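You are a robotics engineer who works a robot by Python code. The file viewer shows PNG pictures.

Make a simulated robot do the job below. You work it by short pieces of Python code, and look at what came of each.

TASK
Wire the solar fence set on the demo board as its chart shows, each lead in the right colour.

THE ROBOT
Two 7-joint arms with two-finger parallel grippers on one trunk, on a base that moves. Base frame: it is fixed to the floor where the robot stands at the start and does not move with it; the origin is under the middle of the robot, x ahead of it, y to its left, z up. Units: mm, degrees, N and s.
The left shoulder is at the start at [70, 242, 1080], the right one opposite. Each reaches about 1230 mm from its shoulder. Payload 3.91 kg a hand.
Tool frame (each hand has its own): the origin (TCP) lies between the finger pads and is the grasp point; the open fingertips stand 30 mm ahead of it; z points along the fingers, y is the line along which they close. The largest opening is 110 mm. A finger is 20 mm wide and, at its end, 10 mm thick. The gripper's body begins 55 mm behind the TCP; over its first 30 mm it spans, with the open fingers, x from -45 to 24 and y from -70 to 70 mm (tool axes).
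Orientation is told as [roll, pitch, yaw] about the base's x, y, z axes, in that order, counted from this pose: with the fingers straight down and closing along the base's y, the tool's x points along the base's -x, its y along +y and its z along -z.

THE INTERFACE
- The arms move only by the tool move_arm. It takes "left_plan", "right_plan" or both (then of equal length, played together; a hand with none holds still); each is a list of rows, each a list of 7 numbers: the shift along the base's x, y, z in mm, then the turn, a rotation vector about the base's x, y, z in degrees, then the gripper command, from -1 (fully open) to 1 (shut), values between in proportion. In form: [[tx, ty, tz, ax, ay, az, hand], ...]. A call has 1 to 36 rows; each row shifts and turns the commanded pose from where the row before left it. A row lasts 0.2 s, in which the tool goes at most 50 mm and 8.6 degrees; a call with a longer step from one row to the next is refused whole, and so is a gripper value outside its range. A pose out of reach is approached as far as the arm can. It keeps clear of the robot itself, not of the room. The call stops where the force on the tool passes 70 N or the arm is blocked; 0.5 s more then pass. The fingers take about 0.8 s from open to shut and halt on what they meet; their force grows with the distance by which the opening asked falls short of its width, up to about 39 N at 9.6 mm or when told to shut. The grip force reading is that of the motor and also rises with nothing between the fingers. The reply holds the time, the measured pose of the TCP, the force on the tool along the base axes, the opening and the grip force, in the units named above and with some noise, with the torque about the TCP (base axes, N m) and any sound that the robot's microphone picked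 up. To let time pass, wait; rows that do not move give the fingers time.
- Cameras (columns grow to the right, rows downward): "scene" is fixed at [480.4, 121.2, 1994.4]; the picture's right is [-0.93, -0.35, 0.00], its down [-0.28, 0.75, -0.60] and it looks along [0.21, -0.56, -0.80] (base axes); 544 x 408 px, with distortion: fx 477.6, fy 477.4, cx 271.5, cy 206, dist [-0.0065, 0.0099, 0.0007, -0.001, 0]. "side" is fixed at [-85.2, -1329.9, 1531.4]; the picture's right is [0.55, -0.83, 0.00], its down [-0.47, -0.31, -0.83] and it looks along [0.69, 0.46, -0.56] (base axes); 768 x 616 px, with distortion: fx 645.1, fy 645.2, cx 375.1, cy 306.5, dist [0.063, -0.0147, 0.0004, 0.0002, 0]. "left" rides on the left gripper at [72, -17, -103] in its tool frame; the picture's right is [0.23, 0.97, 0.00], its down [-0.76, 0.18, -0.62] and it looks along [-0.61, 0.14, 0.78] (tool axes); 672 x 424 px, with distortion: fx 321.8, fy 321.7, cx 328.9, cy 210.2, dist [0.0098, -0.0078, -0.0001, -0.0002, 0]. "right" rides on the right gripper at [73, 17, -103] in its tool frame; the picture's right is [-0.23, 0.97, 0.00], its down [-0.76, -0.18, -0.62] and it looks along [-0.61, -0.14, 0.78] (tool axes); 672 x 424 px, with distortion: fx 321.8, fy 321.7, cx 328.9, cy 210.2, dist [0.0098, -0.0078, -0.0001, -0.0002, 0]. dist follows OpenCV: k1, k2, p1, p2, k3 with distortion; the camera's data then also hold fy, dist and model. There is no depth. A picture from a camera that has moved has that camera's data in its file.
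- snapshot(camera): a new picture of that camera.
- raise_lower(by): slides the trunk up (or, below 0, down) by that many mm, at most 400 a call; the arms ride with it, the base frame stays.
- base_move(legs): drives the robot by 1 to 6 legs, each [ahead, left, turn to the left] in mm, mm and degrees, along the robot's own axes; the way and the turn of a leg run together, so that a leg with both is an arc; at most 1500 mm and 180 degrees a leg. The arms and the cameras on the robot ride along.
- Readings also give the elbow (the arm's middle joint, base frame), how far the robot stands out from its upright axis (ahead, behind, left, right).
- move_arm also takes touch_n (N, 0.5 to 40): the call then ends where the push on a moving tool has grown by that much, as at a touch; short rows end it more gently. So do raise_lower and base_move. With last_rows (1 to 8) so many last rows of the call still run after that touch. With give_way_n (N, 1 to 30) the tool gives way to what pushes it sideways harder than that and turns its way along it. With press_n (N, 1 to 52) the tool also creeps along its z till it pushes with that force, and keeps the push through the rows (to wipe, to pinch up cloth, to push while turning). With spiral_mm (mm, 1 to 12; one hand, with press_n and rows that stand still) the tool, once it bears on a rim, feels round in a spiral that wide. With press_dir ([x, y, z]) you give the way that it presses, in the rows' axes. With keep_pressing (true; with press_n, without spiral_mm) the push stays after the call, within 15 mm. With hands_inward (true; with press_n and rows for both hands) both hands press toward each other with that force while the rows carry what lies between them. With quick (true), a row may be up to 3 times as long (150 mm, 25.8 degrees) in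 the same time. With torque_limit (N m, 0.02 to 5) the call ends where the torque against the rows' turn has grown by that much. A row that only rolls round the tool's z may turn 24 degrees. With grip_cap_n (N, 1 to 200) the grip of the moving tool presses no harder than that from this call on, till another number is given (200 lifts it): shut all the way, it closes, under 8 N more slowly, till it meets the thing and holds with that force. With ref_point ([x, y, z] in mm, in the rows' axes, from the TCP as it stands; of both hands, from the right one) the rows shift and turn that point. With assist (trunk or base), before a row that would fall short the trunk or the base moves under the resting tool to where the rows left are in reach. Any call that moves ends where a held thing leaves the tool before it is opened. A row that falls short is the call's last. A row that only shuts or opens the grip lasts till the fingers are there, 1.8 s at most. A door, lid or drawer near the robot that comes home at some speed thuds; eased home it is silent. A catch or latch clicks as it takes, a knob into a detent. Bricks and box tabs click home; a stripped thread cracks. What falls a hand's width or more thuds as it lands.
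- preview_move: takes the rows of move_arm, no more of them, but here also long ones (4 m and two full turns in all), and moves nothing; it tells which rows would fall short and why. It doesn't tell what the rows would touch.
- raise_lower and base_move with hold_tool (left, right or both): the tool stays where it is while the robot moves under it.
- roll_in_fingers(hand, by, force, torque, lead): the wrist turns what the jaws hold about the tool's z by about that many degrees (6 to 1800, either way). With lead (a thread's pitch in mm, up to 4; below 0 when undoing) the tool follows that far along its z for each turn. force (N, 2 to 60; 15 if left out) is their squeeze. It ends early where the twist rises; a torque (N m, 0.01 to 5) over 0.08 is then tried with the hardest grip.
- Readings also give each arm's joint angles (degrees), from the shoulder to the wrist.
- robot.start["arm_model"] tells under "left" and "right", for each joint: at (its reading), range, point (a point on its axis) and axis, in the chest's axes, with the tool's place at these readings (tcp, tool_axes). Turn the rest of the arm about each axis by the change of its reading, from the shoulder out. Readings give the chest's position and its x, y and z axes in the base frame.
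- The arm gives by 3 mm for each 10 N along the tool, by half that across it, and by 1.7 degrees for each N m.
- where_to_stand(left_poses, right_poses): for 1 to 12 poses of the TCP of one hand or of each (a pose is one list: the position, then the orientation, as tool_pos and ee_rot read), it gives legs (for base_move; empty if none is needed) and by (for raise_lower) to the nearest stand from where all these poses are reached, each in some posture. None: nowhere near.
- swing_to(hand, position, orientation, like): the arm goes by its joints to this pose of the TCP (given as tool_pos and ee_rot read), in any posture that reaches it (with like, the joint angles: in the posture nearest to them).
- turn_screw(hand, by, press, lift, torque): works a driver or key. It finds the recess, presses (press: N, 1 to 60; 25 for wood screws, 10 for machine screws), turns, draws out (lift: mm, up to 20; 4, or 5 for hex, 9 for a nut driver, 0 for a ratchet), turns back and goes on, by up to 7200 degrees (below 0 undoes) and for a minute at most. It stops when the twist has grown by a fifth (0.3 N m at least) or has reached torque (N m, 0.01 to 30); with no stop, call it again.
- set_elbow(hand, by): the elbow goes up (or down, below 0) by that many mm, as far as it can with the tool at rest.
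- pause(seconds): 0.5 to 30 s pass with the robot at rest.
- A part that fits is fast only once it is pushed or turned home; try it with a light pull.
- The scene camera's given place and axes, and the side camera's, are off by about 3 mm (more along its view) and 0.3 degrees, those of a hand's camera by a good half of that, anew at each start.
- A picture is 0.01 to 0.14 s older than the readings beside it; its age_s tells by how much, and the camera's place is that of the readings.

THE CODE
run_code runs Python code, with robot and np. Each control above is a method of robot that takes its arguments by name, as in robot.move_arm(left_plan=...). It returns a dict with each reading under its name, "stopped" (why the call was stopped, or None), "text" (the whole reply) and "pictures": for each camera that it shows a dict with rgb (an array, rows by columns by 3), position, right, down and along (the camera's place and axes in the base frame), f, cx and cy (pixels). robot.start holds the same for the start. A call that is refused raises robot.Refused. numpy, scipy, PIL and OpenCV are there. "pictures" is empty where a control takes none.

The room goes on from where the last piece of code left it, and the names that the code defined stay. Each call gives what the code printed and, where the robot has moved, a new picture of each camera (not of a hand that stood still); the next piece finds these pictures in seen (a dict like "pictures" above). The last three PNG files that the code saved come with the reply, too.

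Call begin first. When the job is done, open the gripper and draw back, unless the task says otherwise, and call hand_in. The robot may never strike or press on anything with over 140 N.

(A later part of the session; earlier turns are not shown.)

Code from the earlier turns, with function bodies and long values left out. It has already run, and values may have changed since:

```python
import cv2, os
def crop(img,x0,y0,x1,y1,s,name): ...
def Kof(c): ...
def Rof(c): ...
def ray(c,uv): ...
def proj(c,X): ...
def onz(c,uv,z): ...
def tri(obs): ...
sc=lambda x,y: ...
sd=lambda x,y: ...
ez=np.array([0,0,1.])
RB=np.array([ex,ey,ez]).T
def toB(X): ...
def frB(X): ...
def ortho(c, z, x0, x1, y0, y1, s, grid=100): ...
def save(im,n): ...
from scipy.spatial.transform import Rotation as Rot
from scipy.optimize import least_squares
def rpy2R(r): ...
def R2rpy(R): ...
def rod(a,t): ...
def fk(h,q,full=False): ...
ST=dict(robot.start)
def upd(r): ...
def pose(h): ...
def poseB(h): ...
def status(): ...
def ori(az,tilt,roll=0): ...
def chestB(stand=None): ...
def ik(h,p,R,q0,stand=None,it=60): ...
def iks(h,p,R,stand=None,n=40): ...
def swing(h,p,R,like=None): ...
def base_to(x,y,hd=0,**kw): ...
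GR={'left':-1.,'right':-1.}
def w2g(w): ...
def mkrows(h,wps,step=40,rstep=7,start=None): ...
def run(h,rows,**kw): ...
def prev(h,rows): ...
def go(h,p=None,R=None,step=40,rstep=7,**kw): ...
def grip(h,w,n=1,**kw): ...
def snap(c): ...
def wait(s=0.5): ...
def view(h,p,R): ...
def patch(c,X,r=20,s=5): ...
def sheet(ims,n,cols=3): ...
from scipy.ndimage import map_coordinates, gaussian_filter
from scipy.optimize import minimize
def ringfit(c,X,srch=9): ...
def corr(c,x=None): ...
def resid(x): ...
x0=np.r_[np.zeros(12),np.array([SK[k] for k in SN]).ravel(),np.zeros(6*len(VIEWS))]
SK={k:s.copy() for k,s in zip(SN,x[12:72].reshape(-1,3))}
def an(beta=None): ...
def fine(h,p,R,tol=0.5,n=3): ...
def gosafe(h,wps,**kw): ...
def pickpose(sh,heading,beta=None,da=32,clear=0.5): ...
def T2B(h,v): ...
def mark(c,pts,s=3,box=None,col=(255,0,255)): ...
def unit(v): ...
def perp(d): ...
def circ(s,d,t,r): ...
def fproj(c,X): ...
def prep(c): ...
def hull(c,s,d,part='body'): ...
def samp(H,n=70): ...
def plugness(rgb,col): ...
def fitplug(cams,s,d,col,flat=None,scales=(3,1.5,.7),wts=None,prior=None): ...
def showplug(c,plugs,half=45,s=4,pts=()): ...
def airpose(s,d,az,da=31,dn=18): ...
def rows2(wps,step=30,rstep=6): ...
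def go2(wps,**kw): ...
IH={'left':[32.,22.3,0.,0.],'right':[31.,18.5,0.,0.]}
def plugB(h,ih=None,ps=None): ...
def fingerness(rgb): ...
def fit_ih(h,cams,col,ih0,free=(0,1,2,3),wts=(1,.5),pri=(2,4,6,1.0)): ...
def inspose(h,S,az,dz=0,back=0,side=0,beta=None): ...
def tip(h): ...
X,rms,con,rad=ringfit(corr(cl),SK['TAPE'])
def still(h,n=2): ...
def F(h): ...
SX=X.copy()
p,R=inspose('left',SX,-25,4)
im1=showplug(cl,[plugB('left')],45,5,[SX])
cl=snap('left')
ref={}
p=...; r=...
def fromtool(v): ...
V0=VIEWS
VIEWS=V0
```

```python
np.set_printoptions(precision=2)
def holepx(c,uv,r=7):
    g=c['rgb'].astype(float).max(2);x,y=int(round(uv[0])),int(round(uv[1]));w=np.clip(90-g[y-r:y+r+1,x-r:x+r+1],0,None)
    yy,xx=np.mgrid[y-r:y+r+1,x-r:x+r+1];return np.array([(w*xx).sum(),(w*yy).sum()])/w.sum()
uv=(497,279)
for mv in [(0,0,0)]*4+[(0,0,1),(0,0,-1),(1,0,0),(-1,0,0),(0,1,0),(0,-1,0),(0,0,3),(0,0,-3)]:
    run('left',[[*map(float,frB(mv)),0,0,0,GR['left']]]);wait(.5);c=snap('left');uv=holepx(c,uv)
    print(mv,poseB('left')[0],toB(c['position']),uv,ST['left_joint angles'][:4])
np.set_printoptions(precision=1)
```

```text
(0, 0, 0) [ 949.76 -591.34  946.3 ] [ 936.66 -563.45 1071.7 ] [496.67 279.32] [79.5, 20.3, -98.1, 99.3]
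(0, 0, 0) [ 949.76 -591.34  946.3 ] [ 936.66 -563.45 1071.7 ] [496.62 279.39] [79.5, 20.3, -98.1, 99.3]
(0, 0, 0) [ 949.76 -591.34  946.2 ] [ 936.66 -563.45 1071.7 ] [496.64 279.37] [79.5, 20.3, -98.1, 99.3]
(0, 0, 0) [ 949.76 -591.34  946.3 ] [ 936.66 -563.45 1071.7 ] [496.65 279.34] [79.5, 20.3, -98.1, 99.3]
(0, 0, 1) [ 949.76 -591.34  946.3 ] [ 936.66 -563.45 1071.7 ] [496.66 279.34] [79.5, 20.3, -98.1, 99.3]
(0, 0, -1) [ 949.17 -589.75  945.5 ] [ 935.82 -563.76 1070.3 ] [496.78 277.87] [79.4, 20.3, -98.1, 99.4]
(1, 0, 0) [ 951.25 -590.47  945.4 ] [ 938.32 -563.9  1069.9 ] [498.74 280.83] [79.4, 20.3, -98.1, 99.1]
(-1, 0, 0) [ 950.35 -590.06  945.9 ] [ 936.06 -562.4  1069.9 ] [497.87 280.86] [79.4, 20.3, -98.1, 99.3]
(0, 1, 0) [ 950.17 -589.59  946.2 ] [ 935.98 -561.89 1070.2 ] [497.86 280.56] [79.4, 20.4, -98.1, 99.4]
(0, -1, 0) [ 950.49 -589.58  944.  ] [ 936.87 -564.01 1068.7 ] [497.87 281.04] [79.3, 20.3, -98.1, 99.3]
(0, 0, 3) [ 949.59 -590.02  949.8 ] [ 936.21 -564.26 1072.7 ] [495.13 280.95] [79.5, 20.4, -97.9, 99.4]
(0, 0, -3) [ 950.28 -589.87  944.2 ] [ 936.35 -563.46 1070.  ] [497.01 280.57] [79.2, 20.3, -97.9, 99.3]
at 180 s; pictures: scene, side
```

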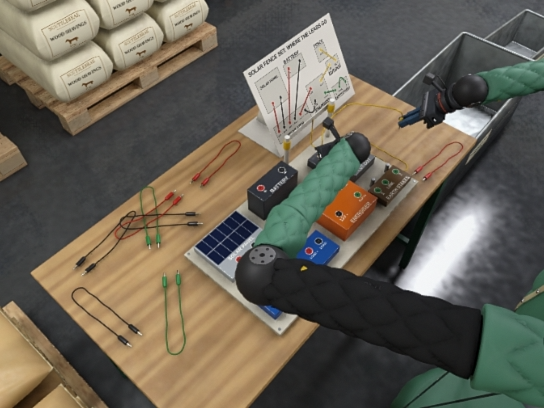

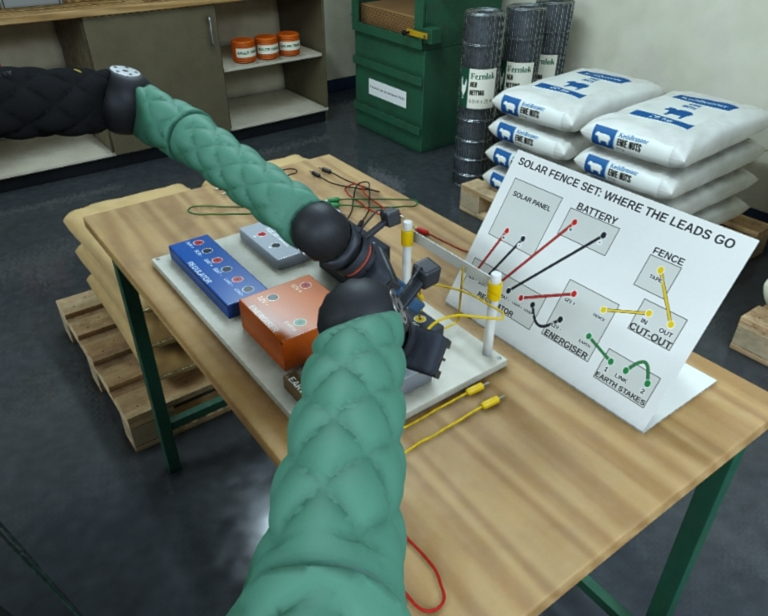

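```python
def extra(r): return [l for l in r['text'].split('\n') if not l.startswith(('left_','right_','chest','robot','trunk','stands'))]
def camtool(c):
    pm,Rm=ref[c['name']];R=Rof(c).T@Rm;p=c['position']-R@pm;return toB(p),RB.T@R
cl=snap('left');s,d=plugB('left',None,camtool(cl));print(s+15*d-SX)
r=run('left',still('left',5),press_n=16,spiral_mm=3,press_dir=[0,0,-1]);print(extra(r))
print('tip',tip('left')-SX,F('left'),ST['left_wrist_torque'],ST['left_grip_width'])
wait();cl=snap('left');s,d=plugB('left',None,camtool(cl));print(s+15*d-SX,F('left'))
save(showplug(cl,[(s,d)],45,6,[SX]),'a.png')
```

```text
[-1.   0.6  4.9]
STOP left stopped in row 5 (left hand): it sank and bears again, or is held from two sides; the commanded pose is now the measured one
['time: 185.4', "left joints allow a turn about the tool's z of: [300.0, -130.0]", 'the left tool went since the first touch: [-1.1, 0.2, -6.5]', 'heard: snap', 'stopped in row 5 (left hand): it sank and bears again, or is held from two sides; the commanded pose is now the measured one']
tip [  0.6   1.3 -14.7] [-0.6  0.4  3. ] [0.02, 0.01, 0.04] 10.3
[  1.2   0.5 -15.6] [-0.7  1.7  2.2]
at 186 s; pictures: scene, left, side, a.png
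```

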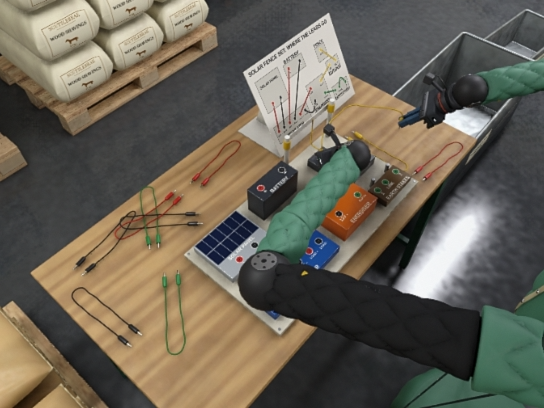

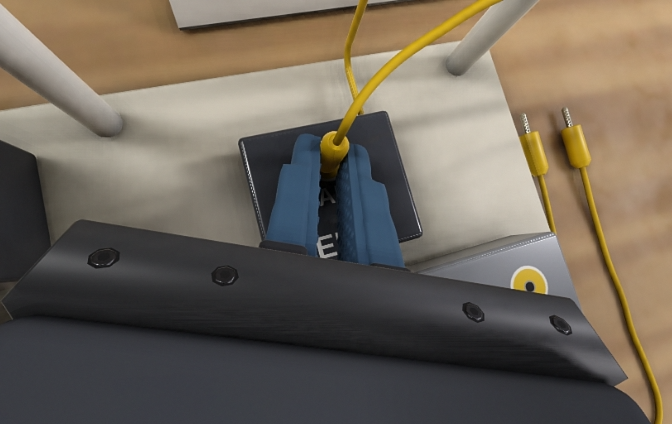

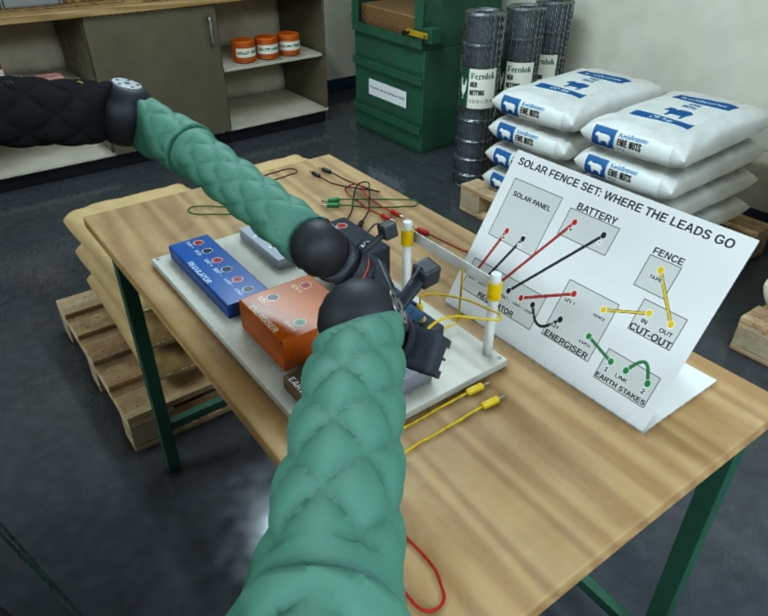

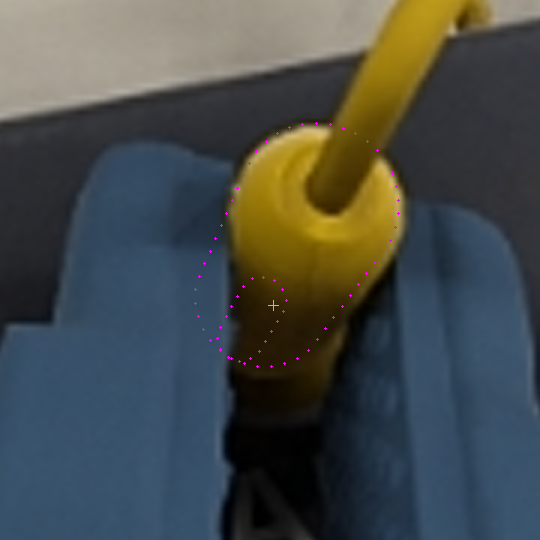

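```python
r=run('left',[[0,0,.4,0,0,0,GR['left']]]*12,touch_n=5);wait();print(extra(r),tip('left')-SX,F('left'))
r=run('left',[[0,0,-.7,0,0,0,GR['left']]]*12,touch_n=12);wait();print(extra(r),tip('left')-SX,F('left'))
```

```text
STOP left stopped in row 7 (left hand): the force on the tool changed by as much as was asked; the commanded pose now lies on the row's line, as far along as the tool got
['time: 187.7', "left joints allow a turn about the tool's z of: [300.0, -130.0]", "stopped in row 7 (left hand): the force on the tool changed by as much as was asked; the commanded pose now lies on the row's line, as far along as the tool got"] [  0.6   1.2 -14.6] [ 1.5 -2.  -1.8]
STOP left stopped in row 9 (left hand): the force on the tool changed by as much as was asked; the commanded pose now lies on the row's line, as far along as the tool got
['time: 190.6', "left joints allow a turn about the tool's z of: [300.0, -130.0]", "stopped in row 9 (left hand): the force on the tool changed by as much as was asked; the commanded pose now lies on the row's line, as far along as the tool got"] [  0.6   1.2 -14.7] [-1.6  0.7 -1.7]
at 191 s; pictures: scene, side
```

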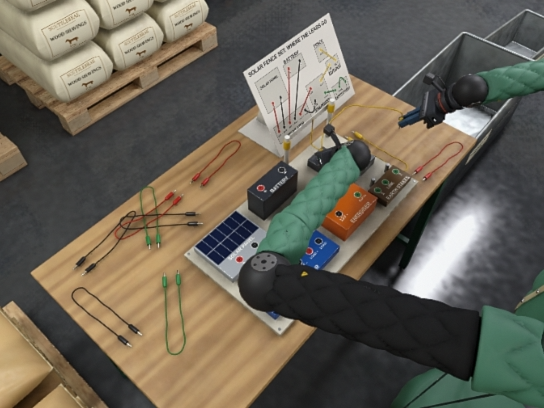

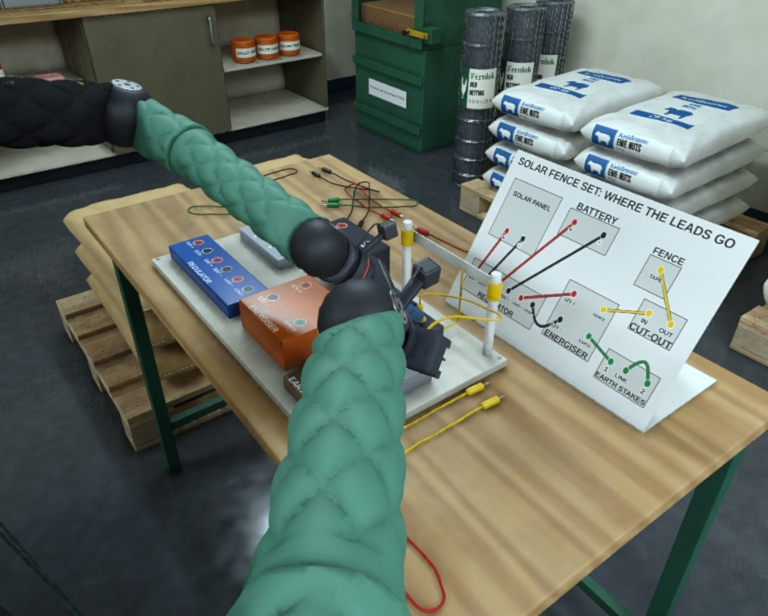

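```python
grip('left',26);p,R=poseB('left')
go('left',p-R[:,2]*45,None,step=10);wait();cl=snap('left');cr=snap('right')
im1=showplug(cl,[(SK['TAPE'],-ez)],50,5)
gosafe('left',[(p-R[:,2]*120,None),([760,-380,1120],ori(-20,40))])
gosafe('right',[(inspose('right',SK['OUT'],15,70,38,-10)),(inspose('right',SK['OUT'],15,10,38,10))],step=20);wait(.8);status()
cr=snap('right');X,rms,con,rad=ringfit(corr(cr),SK['OUT']);print(X-SK['OUT'],rms,con,rad)
sheet([im1,mark(cr,[X],3,(220,30,420,197))],'a.png',2)
```

```text
left B [ 764.4 -379.3 1120.4] z [0.6, -0.23, -0.77] x [0.72, -0.26, 0.64] F [-0.3, -0.1, 0.5] w 26.1 0.1 q [89.8, 46.3, -91.3, 135.4, -129.8, 76.0, 74.5] elbB [ 601.2  164.1 1283.2]
right B [ 828.9 -686.7  956.8] z [0.67, 0.18, -0.72] x [0.7, 0.19, 0.69] F [0.6, -0.6, -0.4] w 10.5 38.8 q [66.0, 62.7, -85.3, 126.5, -147.5, 57.4, 62.5] elbB [  444.7 -1149.   1170.5]
base [ 118.4 -437.7] -0.5930225605530026 chestB [ 132.2 -441.1 1280.9] t 199.5 stopped None
[-0.6 -0.4  0. ] 0.05389337391352577 117.9532396044005 8.758295506802094
at 200 s; pictures: scene, right, left, side, a.png
```

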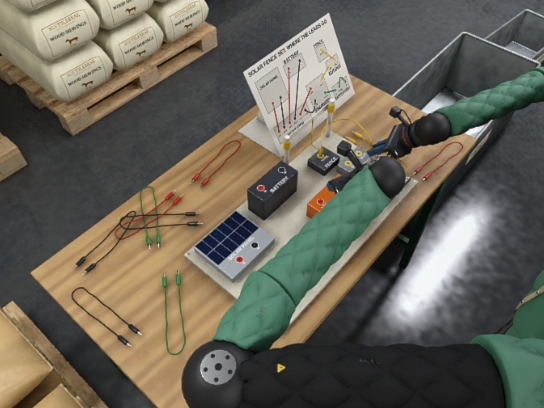

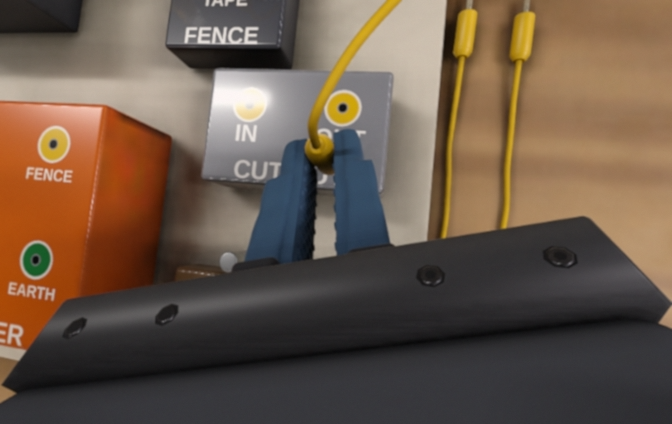

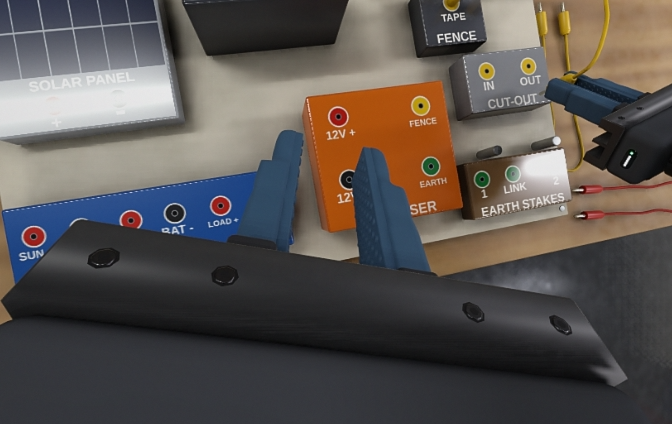

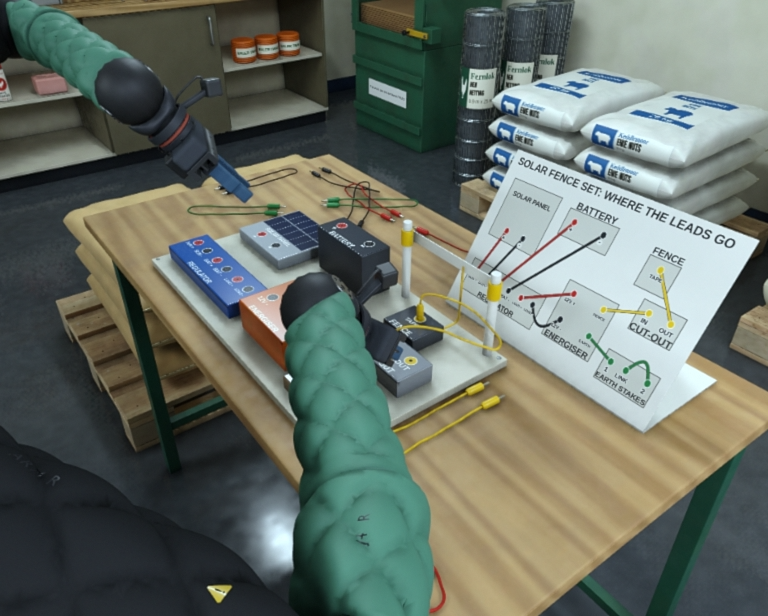

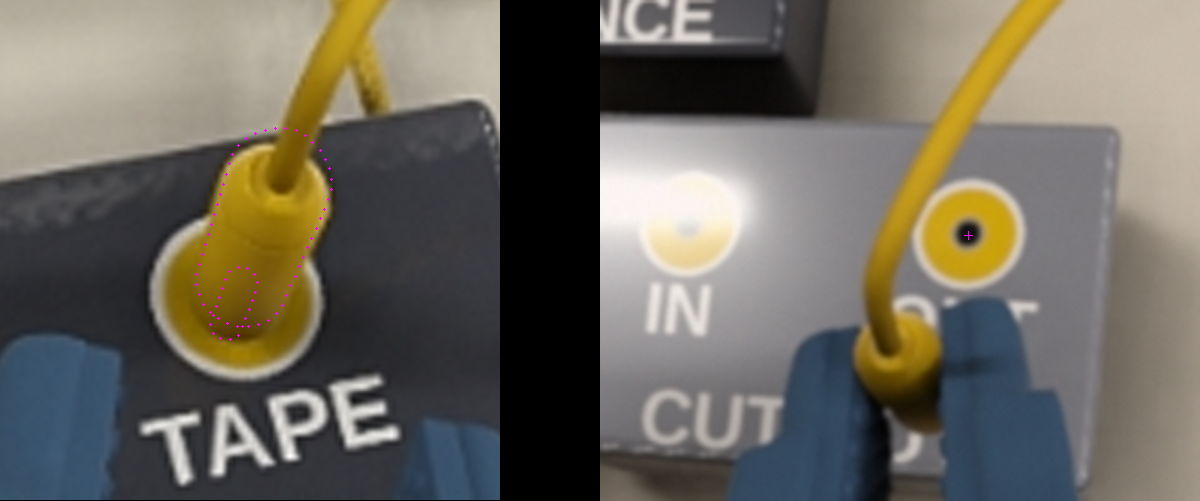

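```python
def fit_ih(h,cams,col,ih0,free=(0,1,2,3),wts=(1,.5),pri=(2,4,6,1.0)):
    cs=[prep(c) for c in cams];ps=camtool(cams[0]);ms=[plugness(c['rgb'],col) for c in cs]
    fm=[gaussian_filter(fingerness(c['rgb']).astype('f4'),.7) for c in cs]
    ih0=np.array(ih0,float);ih=ih0.copy();free=list(free);scl=np.array([1,1,3,1.])
    for sg in (3,1.6,.8):
        gs=[gaussian_filter(m,sg*.7) for m in ms]
        def E(x):
            v=ih.copy();v[free]+=x*scl[free];s,d=plugB(h,v,ps);e=0
            for w,c,g,f in zip(wts,cs,gs,fm):
                pt,nr=samp(hull(c,s,d),140);a=pt-nr*sg;b=pt+nr*sg
                M=lambda im,q:map_coordinates(im,q.T[::-1],order=1,mode='nearest')
                ok=1-np.maximum(M(f,pt+nr*2),M(f,pt-nr*1.5))
                e-=w*(ok*(M(g,a)-M(g,b))).mean()
            return e+0.004*np.sum(((v-ih0)/pri)**2)
        n=len(free);r=minimize(E,np.zeros(n),method='Nelder-Mead',options={'initial_simplex':np.vstack([np.zeros(n),np.eye(n)*sg*.5]),'xatol':.03,'fatol':1e-4,'maxfev':400})
        ih[free]+=r.x*scl[free]
    return ih
def rel(h,d,step=10,**kw):
    d=np.array(d,float);n=max(1,int(np.ceil(np.linalg.norm(d)/step)))
    return run(h,[[*map(float,frB(d/n)),0,0,0,GR[h]]]*n,**kw)
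def aim(h,c,X,dz=3):
    s,d=plugB(h,None,camtool(c));dv=X+[0,0,dz]-(s+15*d)
    rel(h,[dv[0],dv[1],dv[2]*.3],8);rel(h,[0,0,dv[2]*.7],3);wait()
def press(h,X,n=16,sp=3):
    r=run(h,still(h,5),press_n=n,spiral_mm=sp,press_dir=[0,0,-1]);print(extra(r)[2:-1])
    wait();c=snap(h);s,d=plugB(h,None,camtool(c));print('tip',tip(h)-X,s+15*d-X,'F',F(h),'w',ST[h+'_grip_width'])
    return c,'snap' in r['text']
IH['right']=fit_ih('right',[cr],'y',IH['right'],free=(1,2,3));print(IH['right'])
im1=showplug(cr,[plugB('right',None,camtool(cr))],45,5)
SX=X.copy();aim('right',cr,SX)
c,sn=press('right',SX)
sheet([im1,showplug(c,[plugB('right',None,camtool(c))],45,5,[SX])],'a.png',2)
```

```text
[29.5 22.2  5.9  0.5]
STOP right stopped in row 5 (right hand): it sank and bears again, or is held from two sides; the commanded pose is now the measured one
['the right tool went since the first touch: [2.6, -2.2, -16.2]', 'heard: snap']
tip [  4.3   2.3 -14.6] [  3.6   2.  -14.3] F [-0.3  0.1  3.4] w 10.5
at 211 s; pictures: scene, right, side, a.png
```

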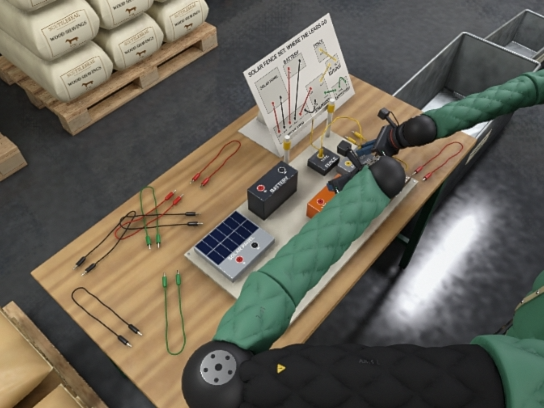

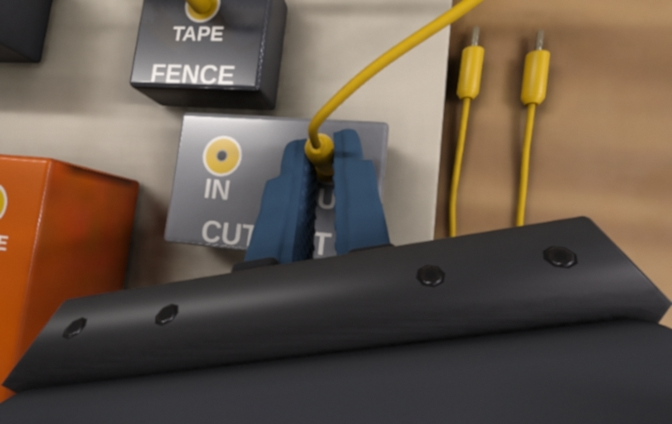

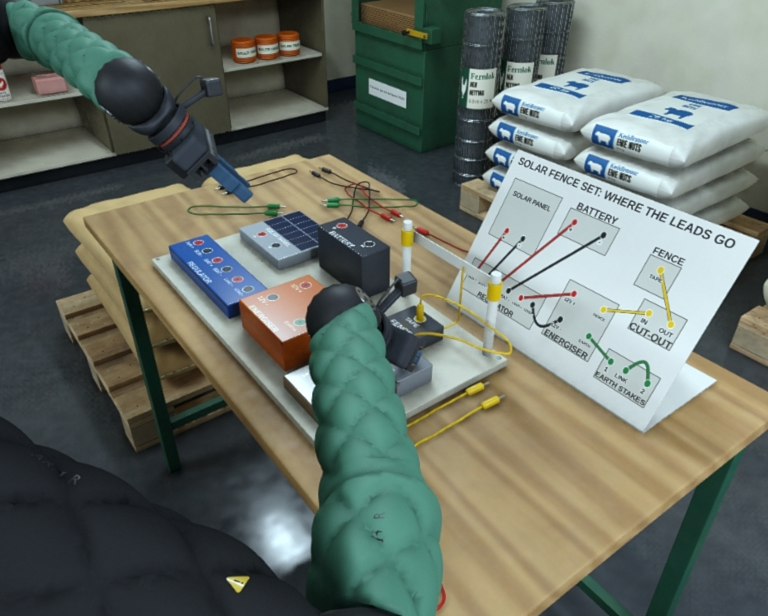

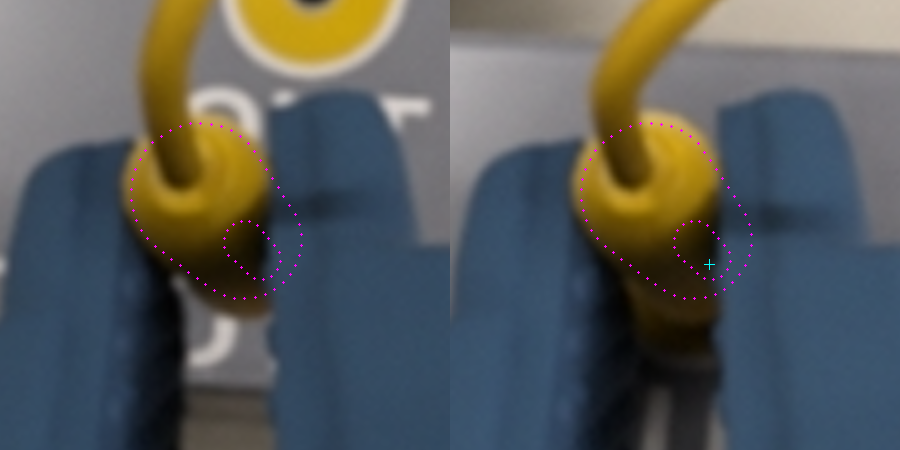

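```python
def pulltest(h,X):
    t0=tip(h)
    r=upd(robot.move_arm(**{h+'_plan':[[0,0,.4,0,0,0,GR[h]]]*12},touch_n=5));f=F(h);t1=tip(h);ok=bool(r['stopped'])
    r=upd(robot.move_arm(**{h+'_plan':[[0,0,-.8,0,0,0,GR[h]]]*12},touch_n=10))
    print('pull held',ok,'rise',round(t1[2]-t0[2],1),'F',f,'after',round(tip(h)[2]-t0[2],1),[l for l in extra(r) if 'heard' in l])
    return ok
def release(h,k,back=45):
    grip(h,26);p,R=poseB(h);rel(h,-R[:,2]*back,10);wait();c=snap(h)
    return showplug(c,[(SK[k],-ez)],50,4)
pulltest('right',SX);im1=release('right','OUT');save(im1,'a.png')
p,R=poseB('right');gosafe('right',[(p-R[:,2]*70,None),([800,-760,1080],ori(10,30))]);wait(.8);status()
```

```text
pull held True rise -0.0 F [-1.6  0.9 -1.4] after -0.1 []
left B [ 764.3 -378.8 1120.9] z [0.6, -0.23, -0.77] x [0.72, -0.26, 0.64] F [0.0, -0.3, -0.1] w 26.1 0.1 q [89.6, 46.4, -91.4, 135.4, -130.1, 75.9, 74.5] elbB [ 598.8  164.  1281.5]
right B [ 803.5 -759.2 1082.9] z [0.5, 0.09, -0.86] x [0.85, 0.15, 0.5] F [0.5, 0.2, -0.1] w 25.5 0.1 q [75.5, 69.5, -77.4, 128.8, -118.1, 72.3, 51.2] elbB [  404.3 -1178.5  1235.8]
base [ 118.3 -437.8] -0.5930225605530026 chestB [ 133.1 -442.5 1284. ] t 219.2 stopped None
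at 219 s; pictures: scene, right, side, a.png
```

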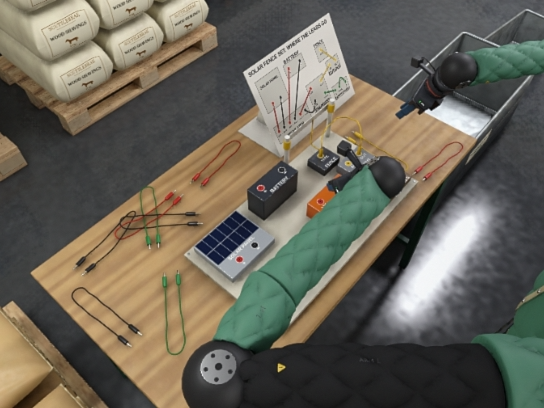

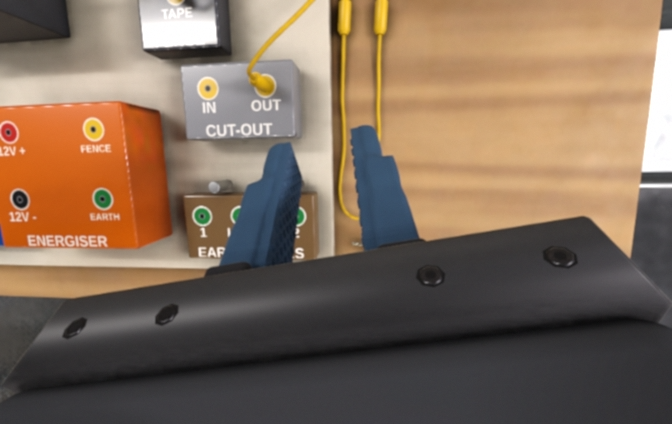

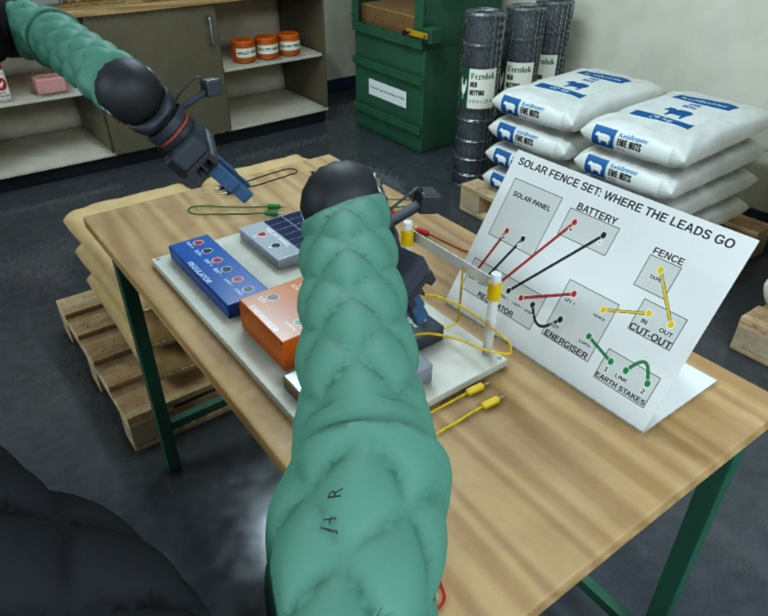

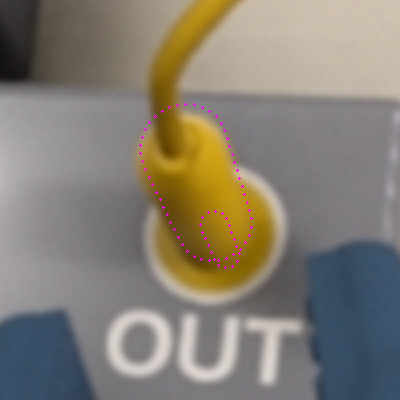

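```python
grip('right',110)
gosafe('right',[([880,-850,1080],ori(20,30))]);wait(.8);status()
cr=snap('right');cs=snap('scene');cd=snap('side')
sheet([mark(cs,[],6,(300,90,420,190)),mark(cd,[],4,(380,270,560,420))],'a.png',2)
save(ortho(corr(cr),856,700,1050,-1000,-600,2.5,50),'b.png')
```

```text
left B [ 764.2 -378.8 1120.9] z [0.6, -0.23, -0.77] x [0.72, -0.26, 0.64] F [-0.8, 0.3, -0.1] w 26.1 0.1 q [89.6, 46.4, -91.4, 135.4, -130.1, 75.8, 74.5] elbB [ 597.4  163.6 1279.2]
right B [ 878.6 -848.4 1074.9] z [0.47, 0.17, -0.87] x [0.81, 0.3, 0.5] F [0.5, 0.0, 0.5] w 109.9 0.0 q [74.3, 71.6, -75.9, 115.1, -107.5, 63.7, 25.1] elbB [  385.1 -1184.8  1236.9]
base [ 118.4 -437.7] -0.5930225605530026 chestB [ 133.  -441.9 1283.8] t 222.0 stopped None
at 222 s; pictures: scene, right, side, a.png, b.png
```

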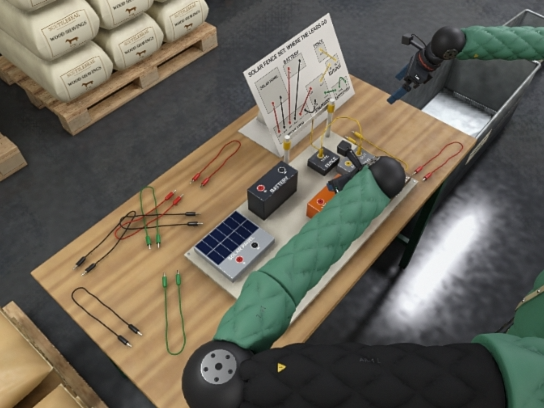

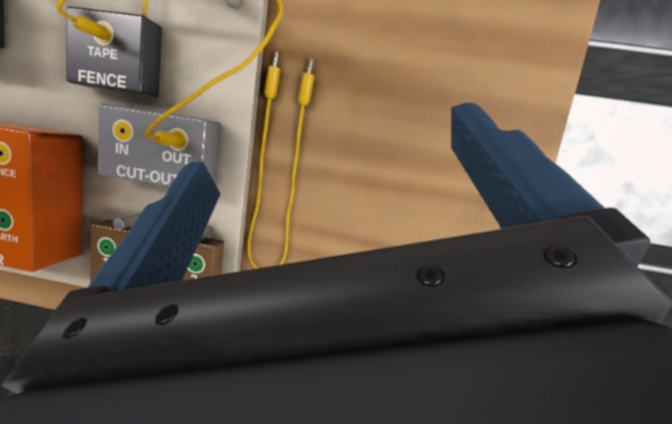

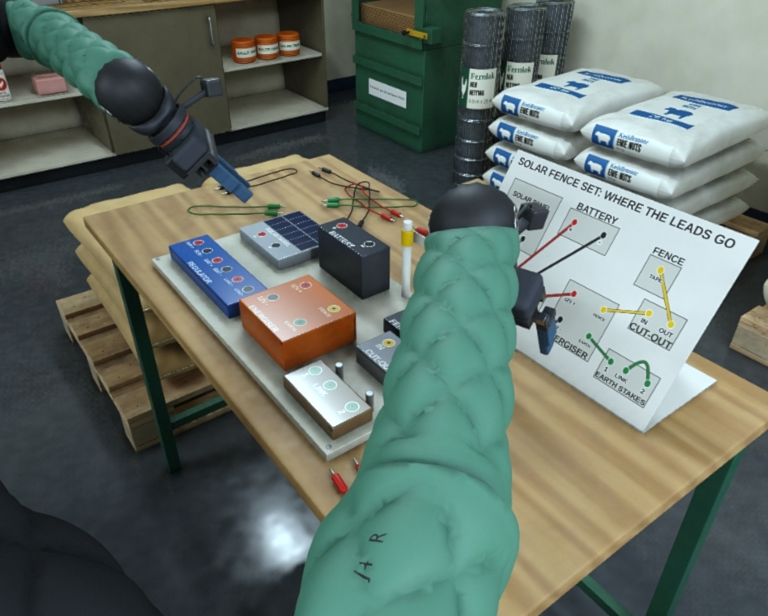

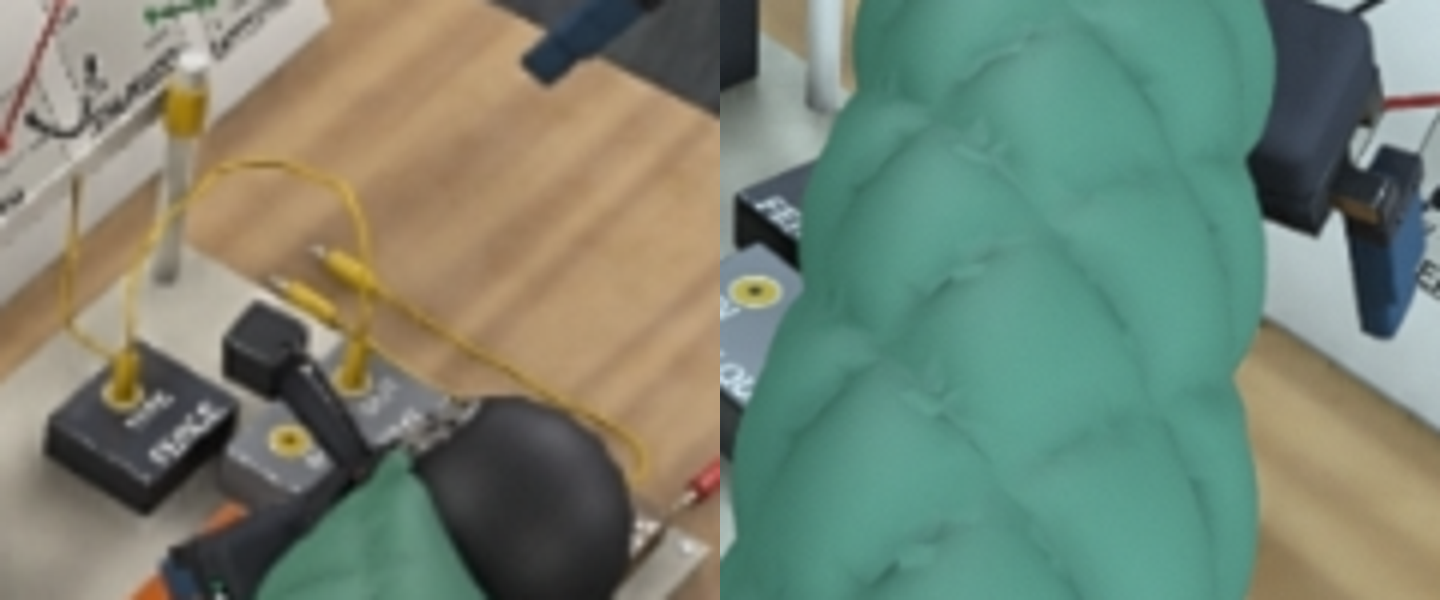

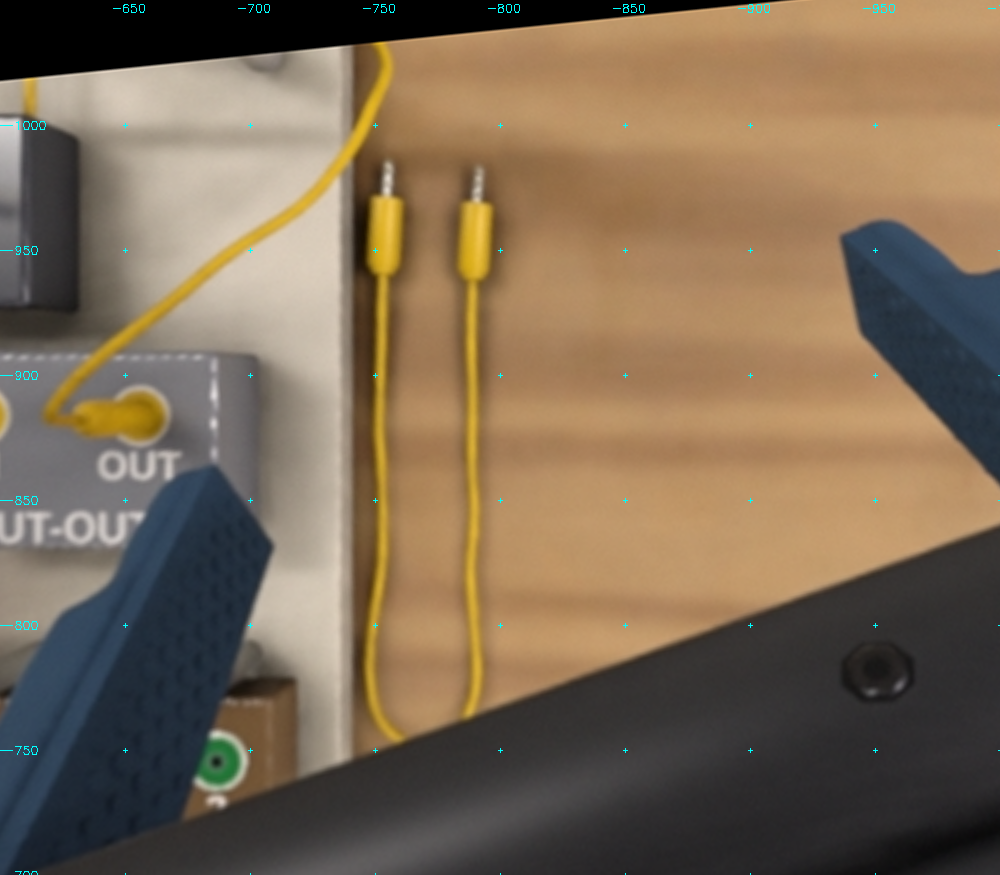

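```python
PR=5.85;ZT=850.;ZP=ZT+5.9
def labf(rgb): return cv2.cvtColor(rgb,cv2.COLOR_RGB2LAB).astype('f4')*np.array([.45,1,1],'f4')
def edgefit(cams,s,d,flat=None,wts=None,vert=0):
    cs=[prep(c) for c in cams];Ls=[gaussian_filter(labf(c['rgb']),(.6,.6,0)) for c in cs];s=np.array(s,float);d=unit(d);u,v=perp(d)
    def un(x):
        if flat is not None: return np.array([s[0]+x[0],s[1]+x[1],flat]),unit(d*[1,1,0]+np.cross(ez,d)*x[2]/20)
        return s+x[:3],unit(d+(u*x[3]+v*x[4])/20)
    def E(x):
        ss,dd=un(x);e=0
        for i,(c,L) in enumerate(zip(cs,Ls)):
            pt,nr=samp(hull(c,ss,dd),120);a=(pt-nr*.8).T[::-1];b=(pt+nr*.8).T[::-1]
            df=np.sqrt(sum((map_coordinates(L[...,k],a,order=1,mode='nearest')-map_coordinates(L[...,k],b,order=1,mode='nearest'))**2 for k in range(3)))
            e-=(1 if wts is None else wts[i])*np.sqrt(df).mean()
        return e+0.02*np.sum(x**2)+vert*(dd[0]**2+dd[1]**2)
    n=3 if flat is not None else 5
    r=minimize(E,np.zeros(n),method='Nelder-Mead',options={'initial_simplex':np.vstack([np.zeros(n),np.eye(n)*.5]),'xatol':.03,'fatol':1e-3,'maxfev':400})
    return un(r.x)
def hd2d(hd): return np.array([np.cos(np.radians(hd)),np.sin(np.radians(hd)),0])
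def flatfit(cams,sh,hd,col):
    s,d,q=fitplug(cams,[sh[0],sh[1],ZP],hd2d(hd),col,flat=ZP);s,d=edgefit(cams,s,d,flat=ZP)
    return s,float(np.degrees(np.arctan2(d[1],d[0]))),q
s,hd,q=flatfit([cr],[969,-790.5],-2,'y');print(s,hd,q);im0=showplug(cr,[(s,hd2d(hd))])
sY=s-17*hd2d(hd)+17*hd2d(13)
upd(robot.raise_lower(by=70))
grip('right',27)
pA,RA=pickpose(sY,13,da=33.5);print(pA)
gosafe('right',[([830,-860,1060],ori(20,0)),([830,-860,1060],ori(110,0)),([830,-860,1060],ori(193,-5)),([860,-850,1000],ori(193,-45))]);status();save(im0,'a.png')
```

```text
[ 968.3 -791.   855.9] -4.3390649323467905 0.3009272515773773
[ 935.3 -793.4  878.8]
left B [ 763.9 -379.8 1190. ] z [0.6, -0.22, -0.77] x [0.72, -0.26, 0.64] F [0.6, 0.2, -1.1] w 26.1 0.0 q [89.3, 46.5, -91.6, 135.4, -130.5, 75.7, 74.6] elbB [ 598.4  164.6 1351.5]
right B [ 862.9 -850.7 1000. ] z [0.69, 0.16, -0.71] x [-0.69, -0.16, -0.7] F [-0.9, 0.0, -0.3] w 26.6 0.1 q [63.0, 73.4, -84.3, 117.2, -141.9, 41.1, -128.0] elbB [  357.3 -1192.4  1275.9]
base [ 118.4 -437.7] -0.5930225605530026 chestB [ 133.2 -442.1 1355.5] t 231.9 stopped None
at 232 s; pictures: scene, right, left, side, a.png
```

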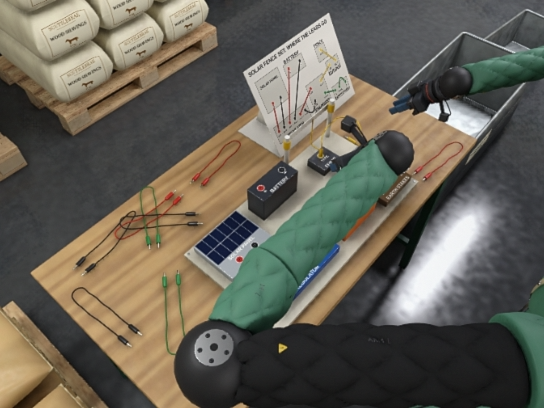

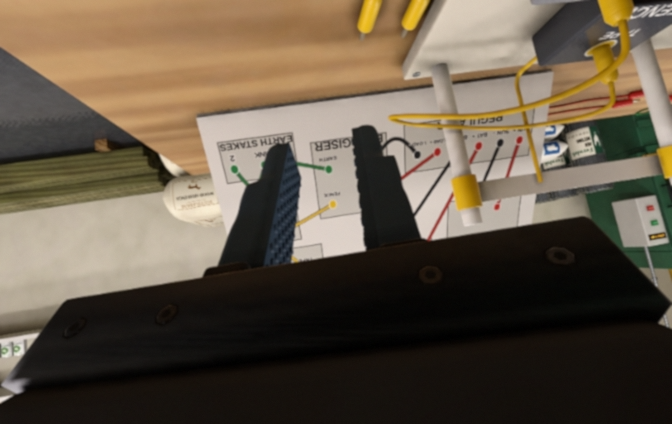

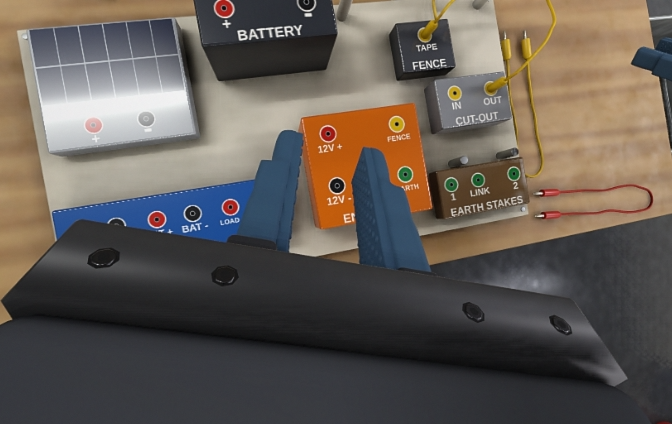

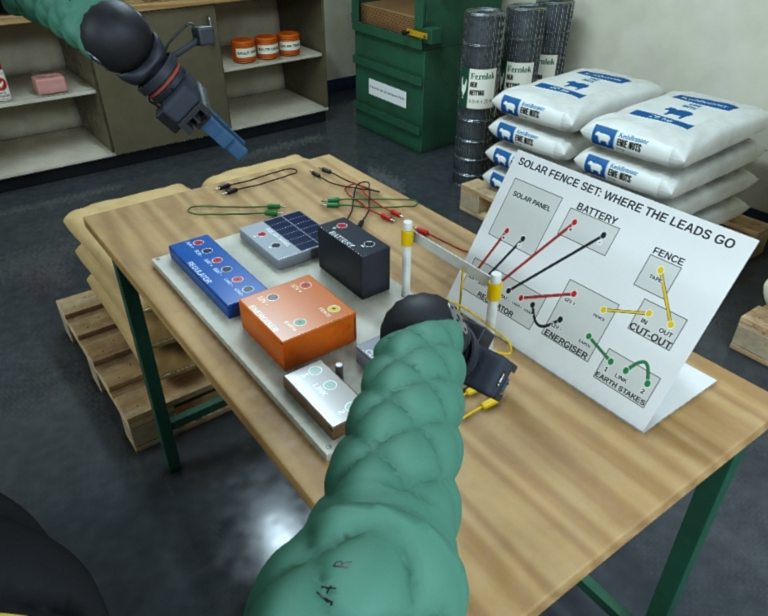

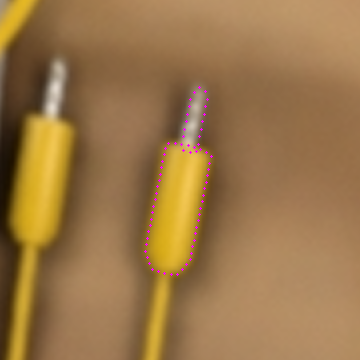

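```python
def touchgrab(h,pA,RA,lift=30):
    go(h,pA+[0,0,9],RA,step=12);wait()
    e=pA+[0,0,9]-camtool(snap(h))[0]*.5-poseB(h)[0]*.5
    if np.linalg.norm(e[:2])>1.2: rel(h,[e[0],e[1],0])
    r=upd(robot.move_arm(**{h+'_plan':[[0,0,-1.3,0,0,0,GR[h]]]*13},touch_n=2.5));print('touch',bool(r['stopped']),poseB(h)[0]-pA,F(h))
    wait();c0=snap(h)
    grip(h,18);grip(h,13);grip(h,0);wait();c1=snap(h)
    print('w',ST[h+'_grip_width'],ST[h+'_grasp_force'],F(h))
    if lift: rel(h,[0,0,lift],12);wait()
    c2=snap(h);print('w',ST[h+'_grip_width'],F(h))
    IH[h]=np.array([33.,22.5,0,0])
    return c0,c1,c2
gosafe('right',[(pA-RA[:,2]*45+[0,-8,5],RA)],step=20);wait();c=snap('right')
s2,hd2,q=flatfit([c],s,hd,'y');print(s2,hd2,q)
cc=touchgrab('right',pA,RA,15);status()
sheet([showplug(c,[(s2,hd2d(hd2))])]+[showplug(k,[plugB('right',None,camtool(k))]) for k in cc],'a.png',4)
```

```text
[ 970.4 -791.4  855.9] -4.021803524129494 0.3274826109409332
touch True [-1.5  0.1  0. ] [ 0.4  0.7 -0.1]
w 10.3 35.4 [-0.8 -0.3  2.7]
w 10.3 [-0.4 -0.1 -0.3]
left B [ 763.9 -379.6 1190. ] z [0.6, -0.23, -0.77] x [0.72, -0.26, 0.64] F [-0.2, 0.5, -0.6] w 26.1 0.1 q [89.6, 46.4, -91.4, 135.5, -130.2, 75.9, 74.6] elbB [ 599.2  167.  1351.3]
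right B [ 935.3 -795.   894.1] z [0.69, 0.16, -0.7] x [-0.68, -0.16, -0.71] F [-0.4, 0.0, -0.3] w 10.3 35.2 q [59.2, 60.5, -86.1, 104.4, -150.7, 38.3, -122.3] elbB [  442.1 -1136.5  1205.9]
base [ 118.4 -437.7] -0.5930225605530026 chestB [ 134.9 -441.8 1353.9] t 243.4 stopped None
at 243 s; pictures: scene, right, side, a.png
```

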